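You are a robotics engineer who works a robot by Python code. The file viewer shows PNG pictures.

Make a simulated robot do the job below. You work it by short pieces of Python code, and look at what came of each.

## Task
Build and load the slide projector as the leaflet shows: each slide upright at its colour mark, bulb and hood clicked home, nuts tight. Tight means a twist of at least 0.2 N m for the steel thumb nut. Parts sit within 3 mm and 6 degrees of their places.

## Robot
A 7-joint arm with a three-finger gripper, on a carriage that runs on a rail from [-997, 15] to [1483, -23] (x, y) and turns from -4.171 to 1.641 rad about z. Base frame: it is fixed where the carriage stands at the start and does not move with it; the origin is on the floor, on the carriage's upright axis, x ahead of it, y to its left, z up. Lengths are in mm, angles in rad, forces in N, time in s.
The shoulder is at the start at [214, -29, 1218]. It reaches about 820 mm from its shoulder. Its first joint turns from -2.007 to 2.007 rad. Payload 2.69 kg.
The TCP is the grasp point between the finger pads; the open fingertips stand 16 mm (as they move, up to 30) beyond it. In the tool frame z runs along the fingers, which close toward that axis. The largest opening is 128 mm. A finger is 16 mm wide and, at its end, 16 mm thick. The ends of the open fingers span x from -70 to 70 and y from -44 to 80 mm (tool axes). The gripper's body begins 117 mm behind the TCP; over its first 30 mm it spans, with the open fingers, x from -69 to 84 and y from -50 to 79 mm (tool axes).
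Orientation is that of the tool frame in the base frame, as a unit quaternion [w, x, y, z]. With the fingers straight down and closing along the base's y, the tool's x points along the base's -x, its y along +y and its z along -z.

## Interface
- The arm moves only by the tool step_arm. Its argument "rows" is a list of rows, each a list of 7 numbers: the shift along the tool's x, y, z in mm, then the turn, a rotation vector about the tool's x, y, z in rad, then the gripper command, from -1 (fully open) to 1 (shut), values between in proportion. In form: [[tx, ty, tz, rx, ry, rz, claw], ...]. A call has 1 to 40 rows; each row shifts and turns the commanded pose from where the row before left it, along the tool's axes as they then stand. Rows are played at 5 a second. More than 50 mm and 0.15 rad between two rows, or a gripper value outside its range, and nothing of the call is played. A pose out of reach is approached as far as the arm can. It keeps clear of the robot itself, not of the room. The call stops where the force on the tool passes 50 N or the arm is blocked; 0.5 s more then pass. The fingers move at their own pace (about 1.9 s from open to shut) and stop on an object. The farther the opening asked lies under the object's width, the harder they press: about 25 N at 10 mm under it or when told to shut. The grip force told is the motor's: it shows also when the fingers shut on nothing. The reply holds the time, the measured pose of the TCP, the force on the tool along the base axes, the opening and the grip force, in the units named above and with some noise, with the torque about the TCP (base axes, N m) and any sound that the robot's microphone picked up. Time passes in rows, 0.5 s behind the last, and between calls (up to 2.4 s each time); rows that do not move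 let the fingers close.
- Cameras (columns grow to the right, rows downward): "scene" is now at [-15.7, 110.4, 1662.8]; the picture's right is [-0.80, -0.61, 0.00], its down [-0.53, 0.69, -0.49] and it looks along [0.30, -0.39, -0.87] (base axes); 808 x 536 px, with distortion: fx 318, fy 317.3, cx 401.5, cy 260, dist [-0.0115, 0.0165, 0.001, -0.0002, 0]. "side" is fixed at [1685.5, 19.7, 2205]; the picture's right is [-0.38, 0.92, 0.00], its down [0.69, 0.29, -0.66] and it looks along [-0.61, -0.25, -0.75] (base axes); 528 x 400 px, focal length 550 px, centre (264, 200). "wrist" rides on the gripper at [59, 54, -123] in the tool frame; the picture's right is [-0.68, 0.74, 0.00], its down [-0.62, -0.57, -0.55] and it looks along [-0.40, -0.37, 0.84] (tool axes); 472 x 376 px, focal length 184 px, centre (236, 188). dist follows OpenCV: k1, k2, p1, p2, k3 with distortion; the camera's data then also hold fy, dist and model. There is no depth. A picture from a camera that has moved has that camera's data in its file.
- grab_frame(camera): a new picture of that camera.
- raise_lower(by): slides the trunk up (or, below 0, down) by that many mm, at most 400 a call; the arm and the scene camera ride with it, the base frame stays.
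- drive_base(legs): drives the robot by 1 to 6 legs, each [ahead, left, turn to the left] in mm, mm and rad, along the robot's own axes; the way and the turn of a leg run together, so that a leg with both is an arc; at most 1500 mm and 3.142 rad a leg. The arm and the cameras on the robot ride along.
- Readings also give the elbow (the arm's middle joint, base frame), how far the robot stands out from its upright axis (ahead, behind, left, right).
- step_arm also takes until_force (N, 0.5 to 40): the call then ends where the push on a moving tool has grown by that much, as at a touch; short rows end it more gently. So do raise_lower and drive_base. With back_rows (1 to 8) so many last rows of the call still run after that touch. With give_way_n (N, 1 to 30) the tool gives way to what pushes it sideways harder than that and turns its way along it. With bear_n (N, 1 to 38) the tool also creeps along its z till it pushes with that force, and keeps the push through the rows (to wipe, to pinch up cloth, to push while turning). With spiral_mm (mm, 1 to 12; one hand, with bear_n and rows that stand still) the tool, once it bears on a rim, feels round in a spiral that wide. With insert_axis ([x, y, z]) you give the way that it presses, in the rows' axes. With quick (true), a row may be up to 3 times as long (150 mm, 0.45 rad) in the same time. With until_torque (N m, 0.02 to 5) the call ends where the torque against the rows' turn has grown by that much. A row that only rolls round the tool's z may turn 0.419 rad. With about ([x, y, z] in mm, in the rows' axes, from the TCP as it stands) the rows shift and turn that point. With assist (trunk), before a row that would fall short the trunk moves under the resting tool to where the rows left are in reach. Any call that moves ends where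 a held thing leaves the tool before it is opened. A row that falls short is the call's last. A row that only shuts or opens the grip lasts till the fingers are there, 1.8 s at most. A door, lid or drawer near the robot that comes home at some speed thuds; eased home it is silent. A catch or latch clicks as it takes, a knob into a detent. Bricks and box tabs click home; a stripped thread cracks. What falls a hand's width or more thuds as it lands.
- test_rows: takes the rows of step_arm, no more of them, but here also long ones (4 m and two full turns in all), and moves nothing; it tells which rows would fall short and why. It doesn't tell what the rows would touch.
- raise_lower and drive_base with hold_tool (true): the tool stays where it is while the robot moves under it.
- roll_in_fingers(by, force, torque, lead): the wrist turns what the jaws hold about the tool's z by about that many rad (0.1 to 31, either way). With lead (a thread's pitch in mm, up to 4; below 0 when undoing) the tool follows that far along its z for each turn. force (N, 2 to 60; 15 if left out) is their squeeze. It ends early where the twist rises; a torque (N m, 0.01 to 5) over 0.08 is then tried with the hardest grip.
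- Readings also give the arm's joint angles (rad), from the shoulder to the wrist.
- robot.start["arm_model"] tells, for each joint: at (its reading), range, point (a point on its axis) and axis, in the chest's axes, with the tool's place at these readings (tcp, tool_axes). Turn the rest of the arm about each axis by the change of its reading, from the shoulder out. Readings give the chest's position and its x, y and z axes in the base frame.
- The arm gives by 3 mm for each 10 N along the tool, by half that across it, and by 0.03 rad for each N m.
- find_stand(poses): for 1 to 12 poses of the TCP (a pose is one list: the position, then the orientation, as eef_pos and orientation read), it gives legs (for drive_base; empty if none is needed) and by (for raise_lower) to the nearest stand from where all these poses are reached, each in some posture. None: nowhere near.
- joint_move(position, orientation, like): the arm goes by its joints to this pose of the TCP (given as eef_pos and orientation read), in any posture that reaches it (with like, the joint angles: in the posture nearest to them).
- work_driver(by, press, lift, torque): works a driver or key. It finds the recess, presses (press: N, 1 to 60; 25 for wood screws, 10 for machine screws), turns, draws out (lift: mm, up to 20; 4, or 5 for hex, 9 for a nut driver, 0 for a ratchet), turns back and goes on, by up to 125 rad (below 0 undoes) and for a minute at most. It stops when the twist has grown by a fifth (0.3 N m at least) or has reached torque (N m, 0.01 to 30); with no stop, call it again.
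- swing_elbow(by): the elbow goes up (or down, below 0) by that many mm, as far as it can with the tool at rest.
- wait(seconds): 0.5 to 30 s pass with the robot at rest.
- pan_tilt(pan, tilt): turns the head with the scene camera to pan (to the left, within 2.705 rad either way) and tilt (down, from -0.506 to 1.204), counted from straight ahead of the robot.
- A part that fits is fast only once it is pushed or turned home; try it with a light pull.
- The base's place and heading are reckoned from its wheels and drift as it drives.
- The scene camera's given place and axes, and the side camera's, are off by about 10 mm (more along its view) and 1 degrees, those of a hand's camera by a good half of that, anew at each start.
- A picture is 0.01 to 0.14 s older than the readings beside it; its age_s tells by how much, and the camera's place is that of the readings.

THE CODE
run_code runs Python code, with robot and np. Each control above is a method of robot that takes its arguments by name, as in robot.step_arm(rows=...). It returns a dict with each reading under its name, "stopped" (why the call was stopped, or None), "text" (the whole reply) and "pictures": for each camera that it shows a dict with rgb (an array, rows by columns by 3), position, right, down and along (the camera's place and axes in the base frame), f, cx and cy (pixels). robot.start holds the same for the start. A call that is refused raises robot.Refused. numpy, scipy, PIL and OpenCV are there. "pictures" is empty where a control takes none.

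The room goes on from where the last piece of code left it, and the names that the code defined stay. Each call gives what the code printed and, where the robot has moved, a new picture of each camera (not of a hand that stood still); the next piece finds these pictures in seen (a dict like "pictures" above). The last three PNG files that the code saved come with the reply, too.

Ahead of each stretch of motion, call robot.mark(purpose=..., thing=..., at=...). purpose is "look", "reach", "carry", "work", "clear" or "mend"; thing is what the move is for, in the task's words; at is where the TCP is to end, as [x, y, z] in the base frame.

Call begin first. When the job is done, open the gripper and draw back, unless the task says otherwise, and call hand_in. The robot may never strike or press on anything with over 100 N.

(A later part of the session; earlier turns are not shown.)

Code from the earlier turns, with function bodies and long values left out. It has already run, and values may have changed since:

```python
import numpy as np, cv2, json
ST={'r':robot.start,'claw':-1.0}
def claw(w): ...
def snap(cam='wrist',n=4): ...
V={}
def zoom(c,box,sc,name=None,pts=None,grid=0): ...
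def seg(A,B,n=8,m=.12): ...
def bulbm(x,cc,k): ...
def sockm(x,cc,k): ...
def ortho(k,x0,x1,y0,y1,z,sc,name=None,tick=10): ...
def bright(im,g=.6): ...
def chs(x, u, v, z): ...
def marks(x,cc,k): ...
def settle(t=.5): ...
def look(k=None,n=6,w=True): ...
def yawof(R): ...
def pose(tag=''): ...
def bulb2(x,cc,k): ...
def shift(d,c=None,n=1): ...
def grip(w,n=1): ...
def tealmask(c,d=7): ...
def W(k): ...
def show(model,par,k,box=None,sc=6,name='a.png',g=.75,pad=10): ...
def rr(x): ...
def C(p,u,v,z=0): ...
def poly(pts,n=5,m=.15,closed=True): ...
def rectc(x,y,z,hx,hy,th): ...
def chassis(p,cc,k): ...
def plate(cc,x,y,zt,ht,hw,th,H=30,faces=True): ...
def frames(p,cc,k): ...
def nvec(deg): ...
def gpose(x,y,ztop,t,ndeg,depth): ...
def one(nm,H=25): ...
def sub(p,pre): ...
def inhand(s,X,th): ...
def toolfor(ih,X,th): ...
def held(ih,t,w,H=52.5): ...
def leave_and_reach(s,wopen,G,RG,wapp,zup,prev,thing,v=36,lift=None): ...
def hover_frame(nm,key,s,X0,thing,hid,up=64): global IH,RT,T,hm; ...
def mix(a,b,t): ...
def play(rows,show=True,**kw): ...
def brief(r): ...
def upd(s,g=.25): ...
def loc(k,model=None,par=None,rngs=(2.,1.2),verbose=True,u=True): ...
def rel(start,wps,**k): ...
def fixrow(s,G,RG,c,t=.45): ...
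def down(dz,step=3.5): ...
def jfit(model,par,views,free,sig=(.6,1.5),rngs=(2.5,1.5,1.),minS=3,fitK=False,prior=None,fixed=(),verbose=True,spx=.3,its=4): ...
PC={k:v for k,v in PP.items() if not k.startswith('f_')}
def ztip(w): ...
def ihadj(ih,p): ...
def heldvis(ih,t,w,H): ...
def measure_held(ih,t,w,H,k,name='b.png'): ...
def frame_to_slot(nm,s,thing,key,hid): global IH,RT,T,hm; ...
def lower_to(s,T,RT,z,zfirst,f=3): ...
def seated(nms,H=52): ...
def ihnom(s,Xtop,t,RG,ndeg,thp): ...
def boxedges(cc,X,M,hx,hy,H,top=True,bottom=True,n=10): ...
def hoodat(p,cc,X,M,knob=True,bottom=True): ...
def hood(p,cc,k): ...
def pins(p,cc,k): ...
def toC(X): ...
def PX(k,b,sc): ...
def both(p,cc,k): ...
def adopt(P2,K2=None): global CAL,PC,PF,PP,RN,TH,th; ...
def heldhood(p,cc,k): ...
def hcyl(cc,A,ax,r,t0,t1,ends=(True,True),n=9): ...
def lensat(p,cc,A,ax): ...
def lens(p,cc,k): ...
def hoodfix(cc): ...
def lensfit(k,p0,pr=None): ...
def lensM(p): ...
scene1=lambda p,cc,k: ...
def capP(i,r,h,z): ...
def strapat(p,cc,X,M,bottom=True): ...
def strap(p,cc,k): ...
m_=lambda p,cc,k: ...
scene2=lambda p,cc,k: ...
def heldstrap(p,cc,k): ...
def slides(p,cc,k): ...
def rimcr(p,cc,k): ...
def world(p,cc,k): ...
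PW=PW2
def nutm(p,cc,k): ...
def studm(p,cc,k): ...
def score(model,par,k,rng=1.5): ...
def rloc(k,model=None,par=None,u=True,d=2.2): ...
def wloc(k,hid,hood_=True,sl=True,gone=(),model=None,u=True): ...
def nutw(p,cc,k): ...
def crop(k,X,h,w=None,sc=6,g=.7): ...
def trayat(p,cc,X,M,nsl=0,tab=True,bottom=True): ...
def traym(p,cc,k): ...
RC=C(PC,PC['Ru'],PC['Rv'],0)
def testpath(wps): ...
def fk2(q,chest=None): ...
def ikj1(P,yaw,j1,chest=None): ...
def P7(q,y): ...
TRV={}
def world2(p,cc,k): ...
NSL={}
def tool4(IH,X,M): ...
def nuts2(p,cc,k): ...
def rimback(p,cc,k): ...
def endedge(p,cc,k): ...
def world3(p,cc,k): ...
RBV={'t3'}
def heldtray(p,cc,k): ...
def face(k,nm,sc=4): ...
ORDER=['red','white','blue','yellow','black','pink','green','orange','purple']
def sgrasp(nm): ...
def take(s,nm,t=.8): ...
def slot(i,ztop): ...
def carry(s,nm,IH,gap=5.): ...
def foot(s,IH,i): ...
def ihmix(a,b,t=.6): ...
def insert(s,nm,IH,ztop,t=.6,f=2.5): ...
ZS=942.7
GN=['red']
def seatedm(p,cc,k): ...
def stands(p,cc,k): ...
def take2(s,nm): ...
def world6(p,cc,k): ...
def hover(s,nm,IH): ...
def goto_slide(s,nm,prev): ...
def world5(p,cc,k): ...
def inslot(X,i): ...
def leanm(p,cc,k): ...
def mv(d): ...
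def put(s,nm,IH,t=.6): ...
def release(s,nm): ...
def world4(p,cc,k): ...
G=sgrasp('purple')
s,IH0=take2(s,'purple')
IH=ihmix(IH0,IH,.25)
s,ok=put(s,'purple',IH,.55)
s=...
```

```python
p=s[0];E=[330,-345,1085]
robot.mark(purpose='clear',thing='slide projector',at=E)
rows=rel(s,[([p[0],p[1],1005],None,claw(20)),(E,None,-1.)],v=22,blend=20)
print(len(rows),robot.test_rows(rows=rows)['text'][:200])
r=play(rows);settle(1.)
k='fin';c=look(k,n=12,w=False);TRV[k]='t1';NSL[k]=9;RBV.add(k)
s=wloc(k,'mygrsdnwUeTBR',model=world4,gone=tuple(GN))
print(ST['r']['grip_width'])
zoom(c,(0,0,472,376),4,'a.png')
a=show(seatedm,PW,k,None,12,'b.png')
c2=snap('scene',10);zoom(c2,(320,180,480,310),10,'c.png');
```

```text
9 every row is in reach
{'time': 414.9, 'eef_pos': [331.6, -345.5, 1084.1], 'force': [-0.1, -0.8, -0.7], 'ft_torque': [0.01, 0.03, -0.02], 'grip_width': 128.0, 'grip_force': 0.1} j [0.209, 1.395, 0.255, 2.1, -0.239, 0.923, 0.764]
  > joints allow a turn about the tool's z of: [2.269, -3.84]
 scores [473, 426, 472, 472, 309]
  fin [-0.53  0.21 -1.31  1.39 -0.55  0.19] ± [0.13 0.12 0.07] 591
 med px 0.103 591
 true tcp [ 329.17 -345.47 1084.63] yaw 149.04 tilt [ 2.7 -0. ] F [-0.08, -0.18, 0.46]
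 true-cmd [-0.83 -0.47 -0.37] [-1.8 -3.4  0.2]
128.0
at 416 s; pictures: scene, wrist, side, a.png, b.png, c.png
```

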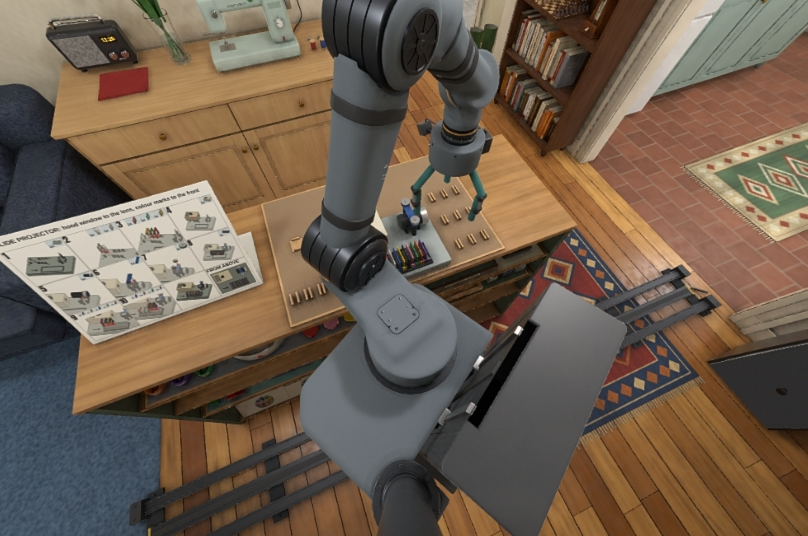

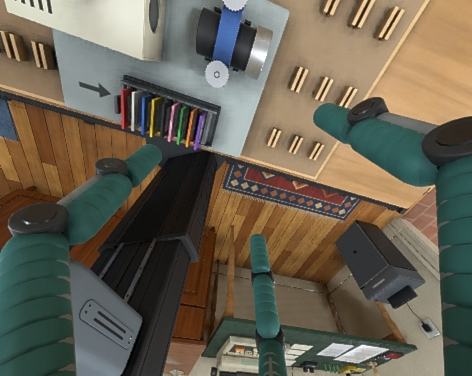

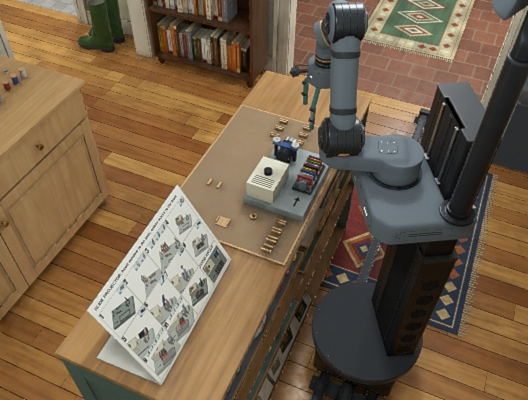

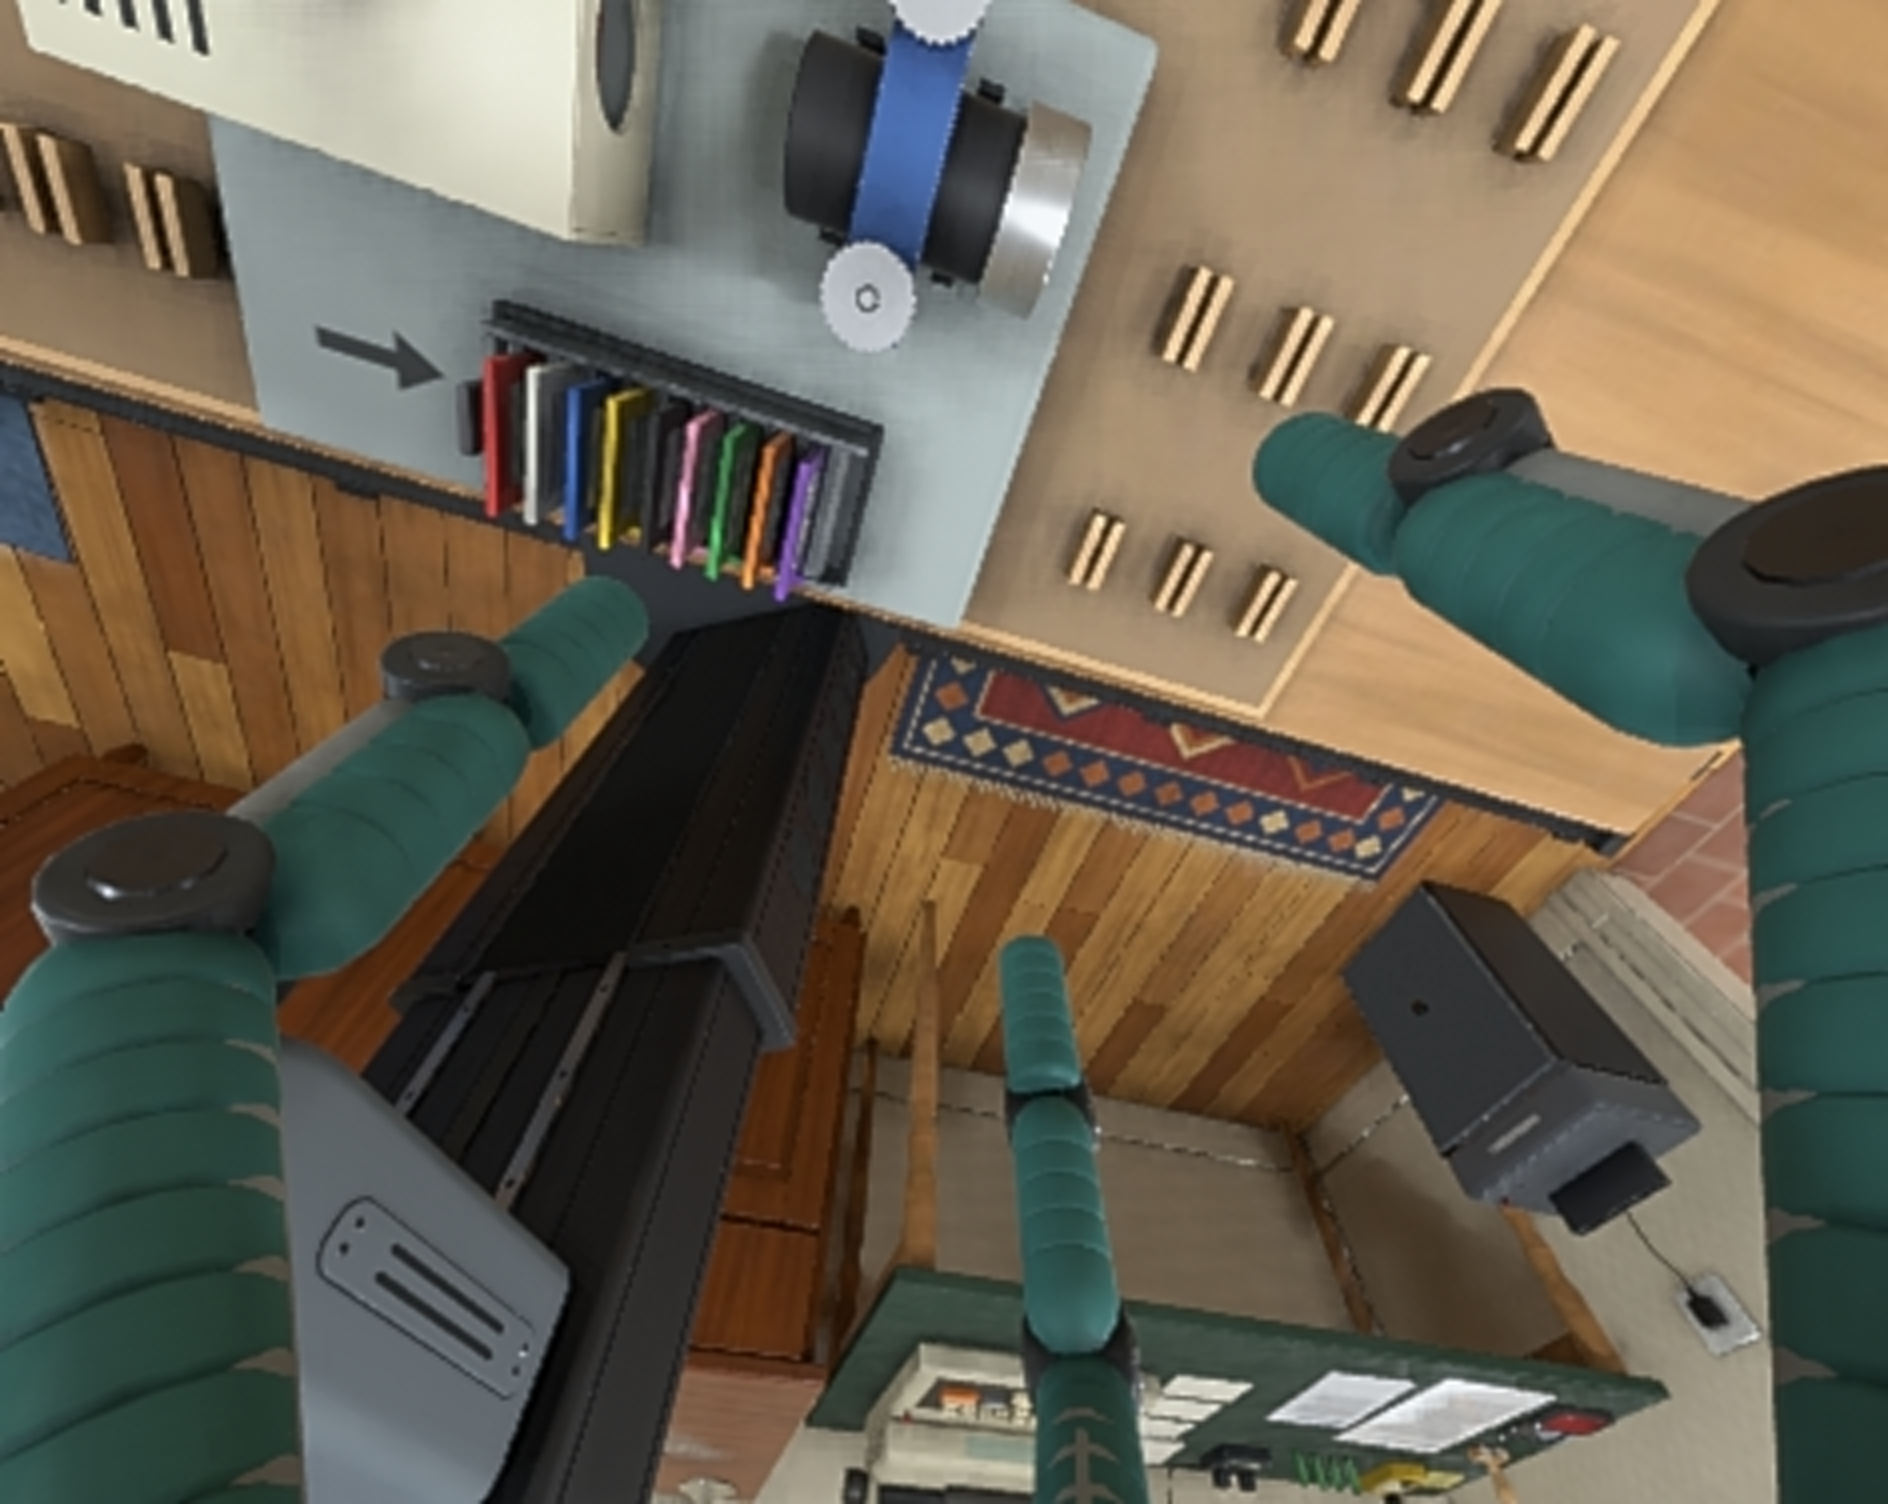

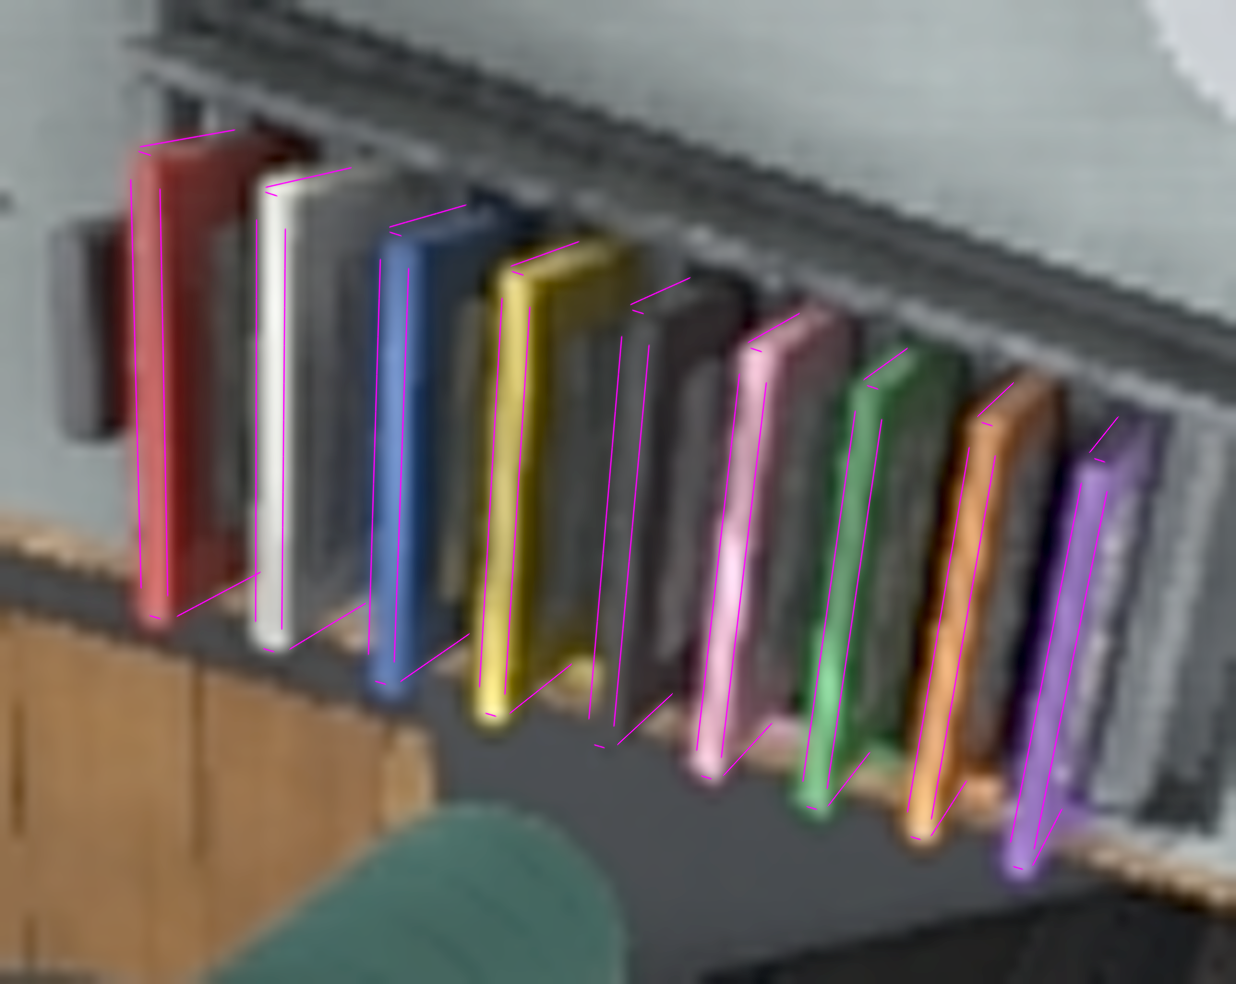

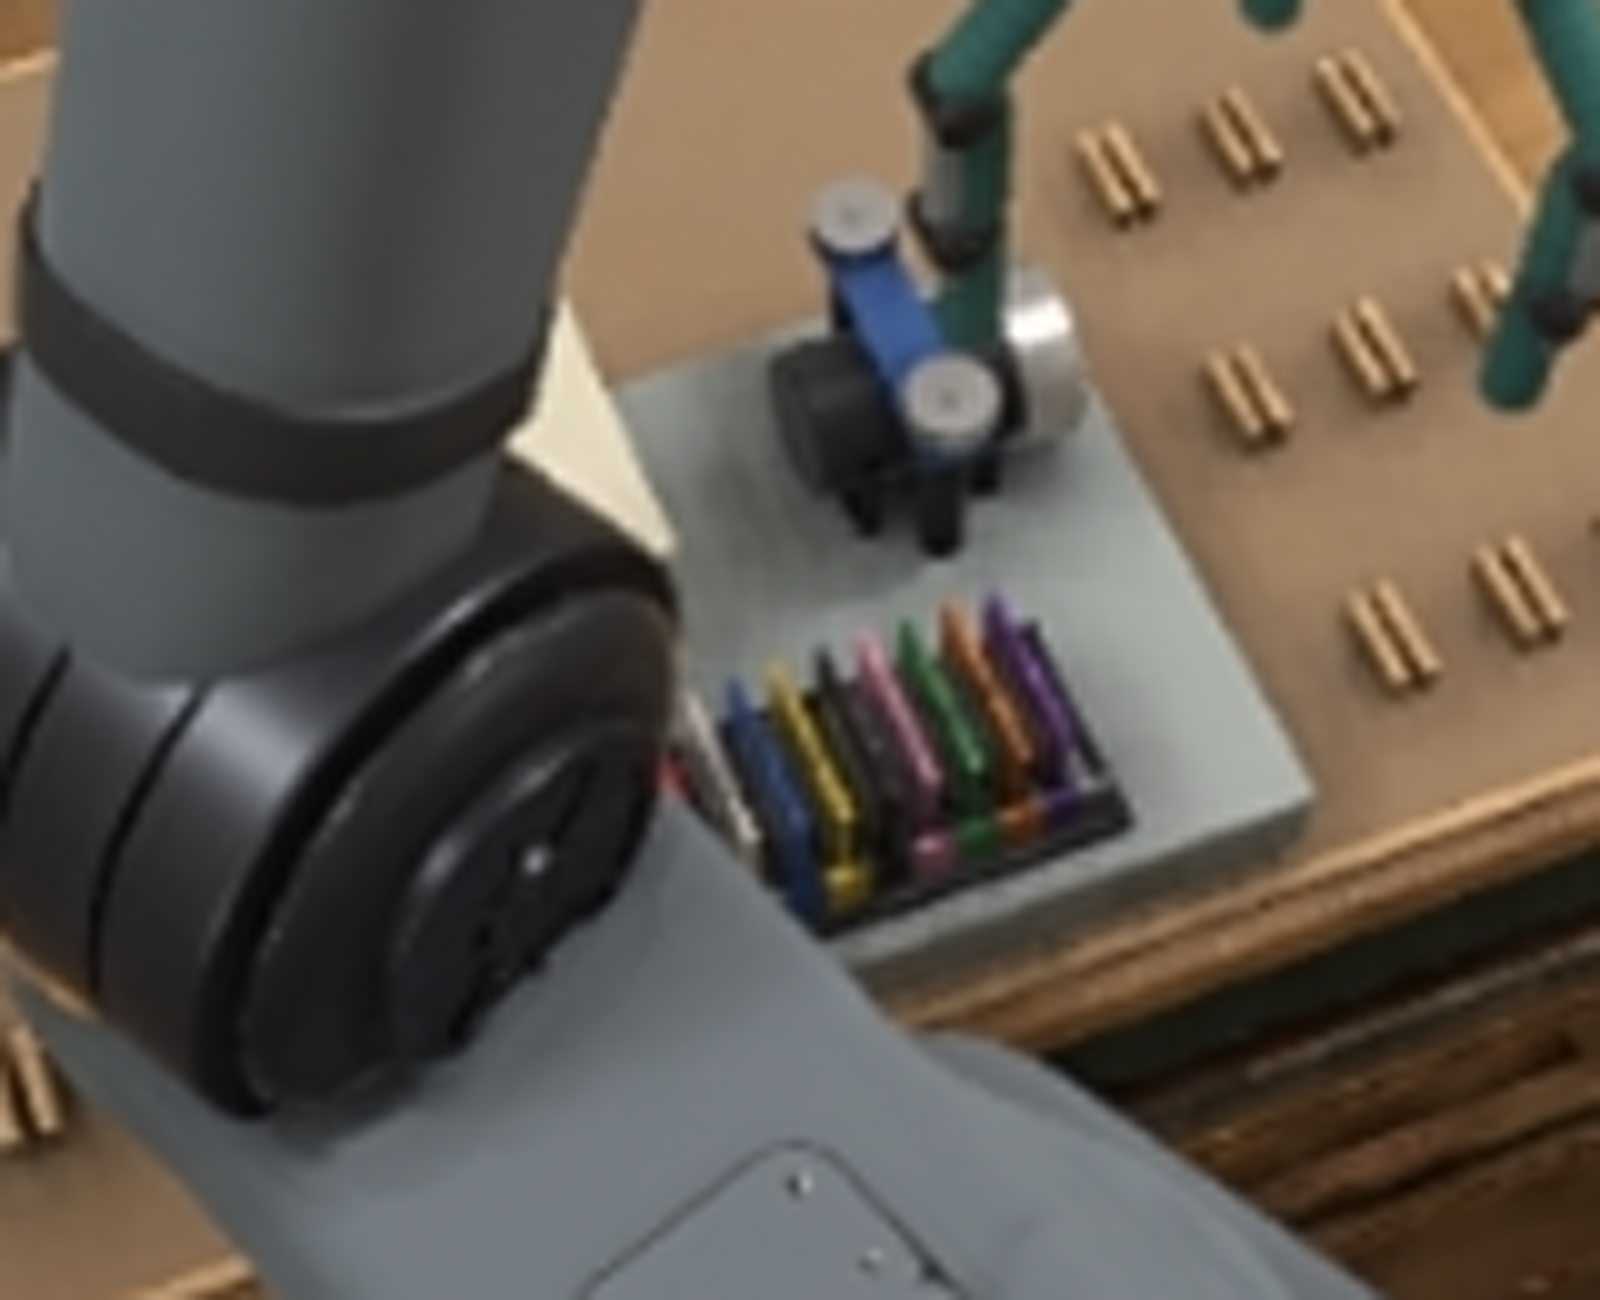

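```python
KS=['fin','purple5','purple3','orange5','orange3','orange1','purple1']
def tops(p,cc,k):
    out=[]
    for i in range(NSL.get(k,0)):
        nm=ORDER[i];X=slot(i,ZS);out+=plate(cc,X[0]+p['qx'+nm],X[1]+p['qy'+nm],ZS+p['qz'+nm],1.45,24.8,PW['t1a']/1000,H=22)
    return out
p0={a+nm:0. for nm in ORDER for a in('qx','qy','qz')}
q,_=jfit(tops,p0,KS[:5],list(p0),fixed=KS[:5],rngs=(1.3,1),verbose=False)
for nm in ORDER: print(nm,*['%+.1f'%q[a+nm] for a in('qx','qy','qz')])
print('tray off the rim centre',(np.array([PW['t1x'],PW['t1y']])-RC[:2]).round(2),(PW['t1a']-PC['th'])/17.45)
for k in('LA','LB','LC'):print(k,V[k]['rgb'].shape)
c3=snap('side',10);zoom(c3,(195,95,345,265),8,'a.png')
c2=snap('scene',10);zoom(c2,(0,170,275,350),7,'b.png');
```

```text
red +0.4 +0.5 -0.7
white -0.2 -0.6 -0.4
blue -0.5 +0.6 -0.5
yellow -0.2 +0.0 +0.6
black -0.6 +0.3 -0.2
pink -0.2 -0.6 +0.4
green +0.3 +0.0 +0.3
orange -0.5 -1.1 +1.3
purple +0.2 +0.5 +1.4
tray off the rim centre [-0.46  0.25] -0.018251330751615308
LA (376, 472, 3)
LB (376, 472, 3)
LC (376, 472, 3)
at 416 s; pictures: a.png, b.png
```

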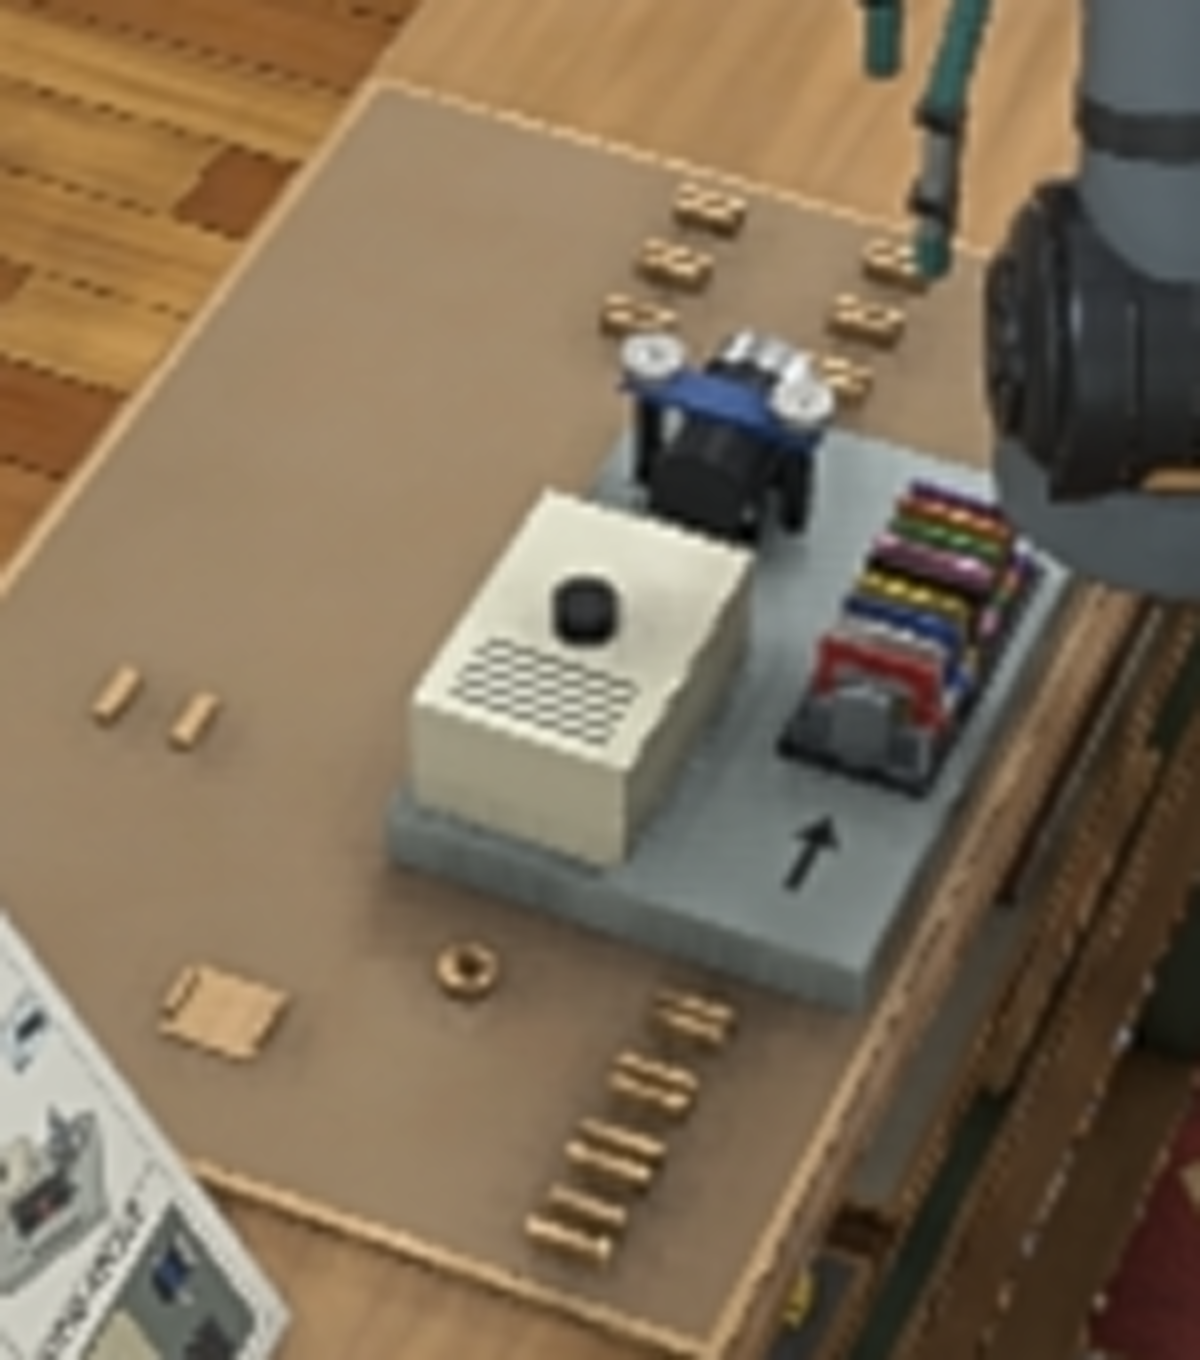

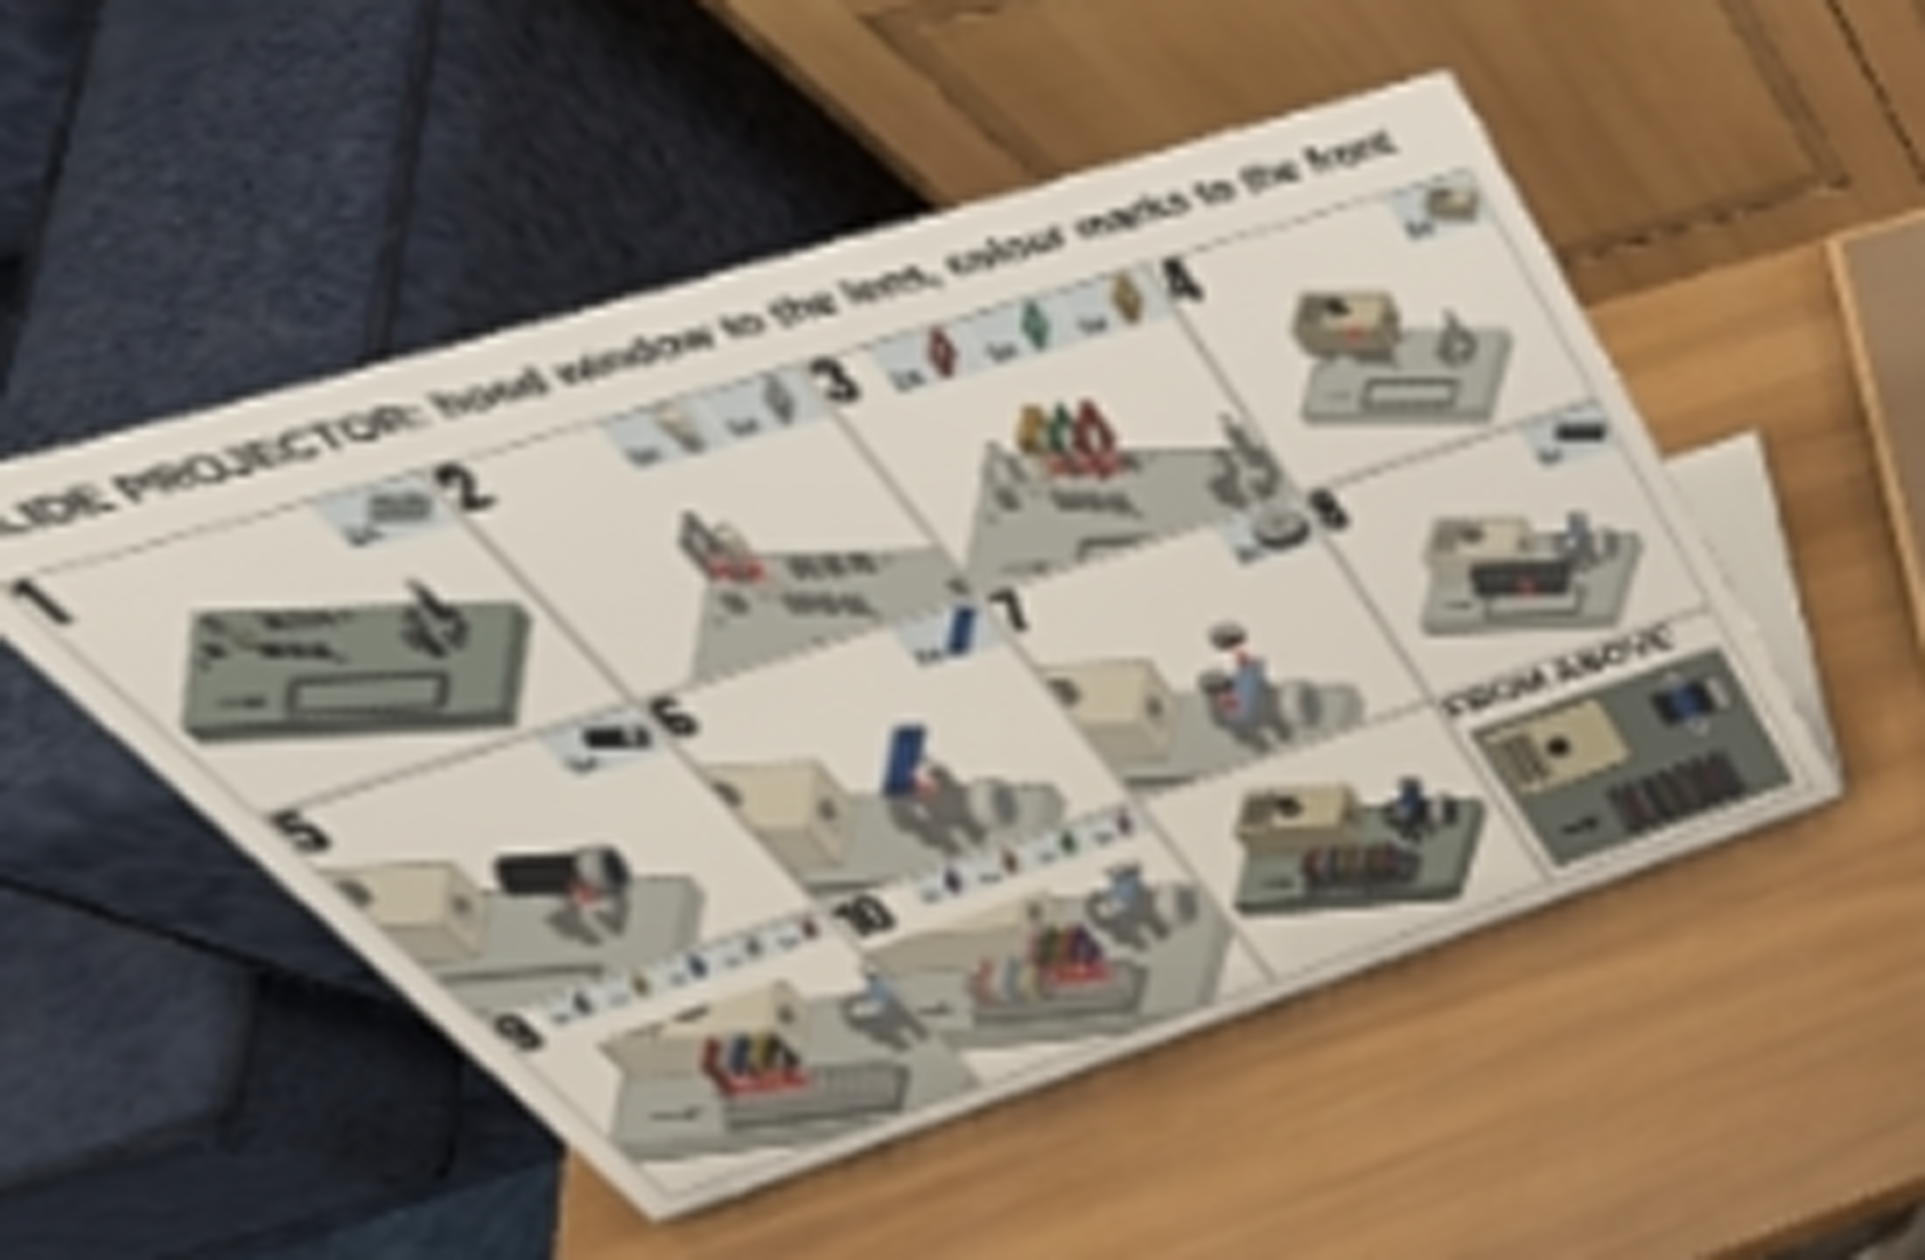

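Request:
hand_in()

```text
Handed in.
```

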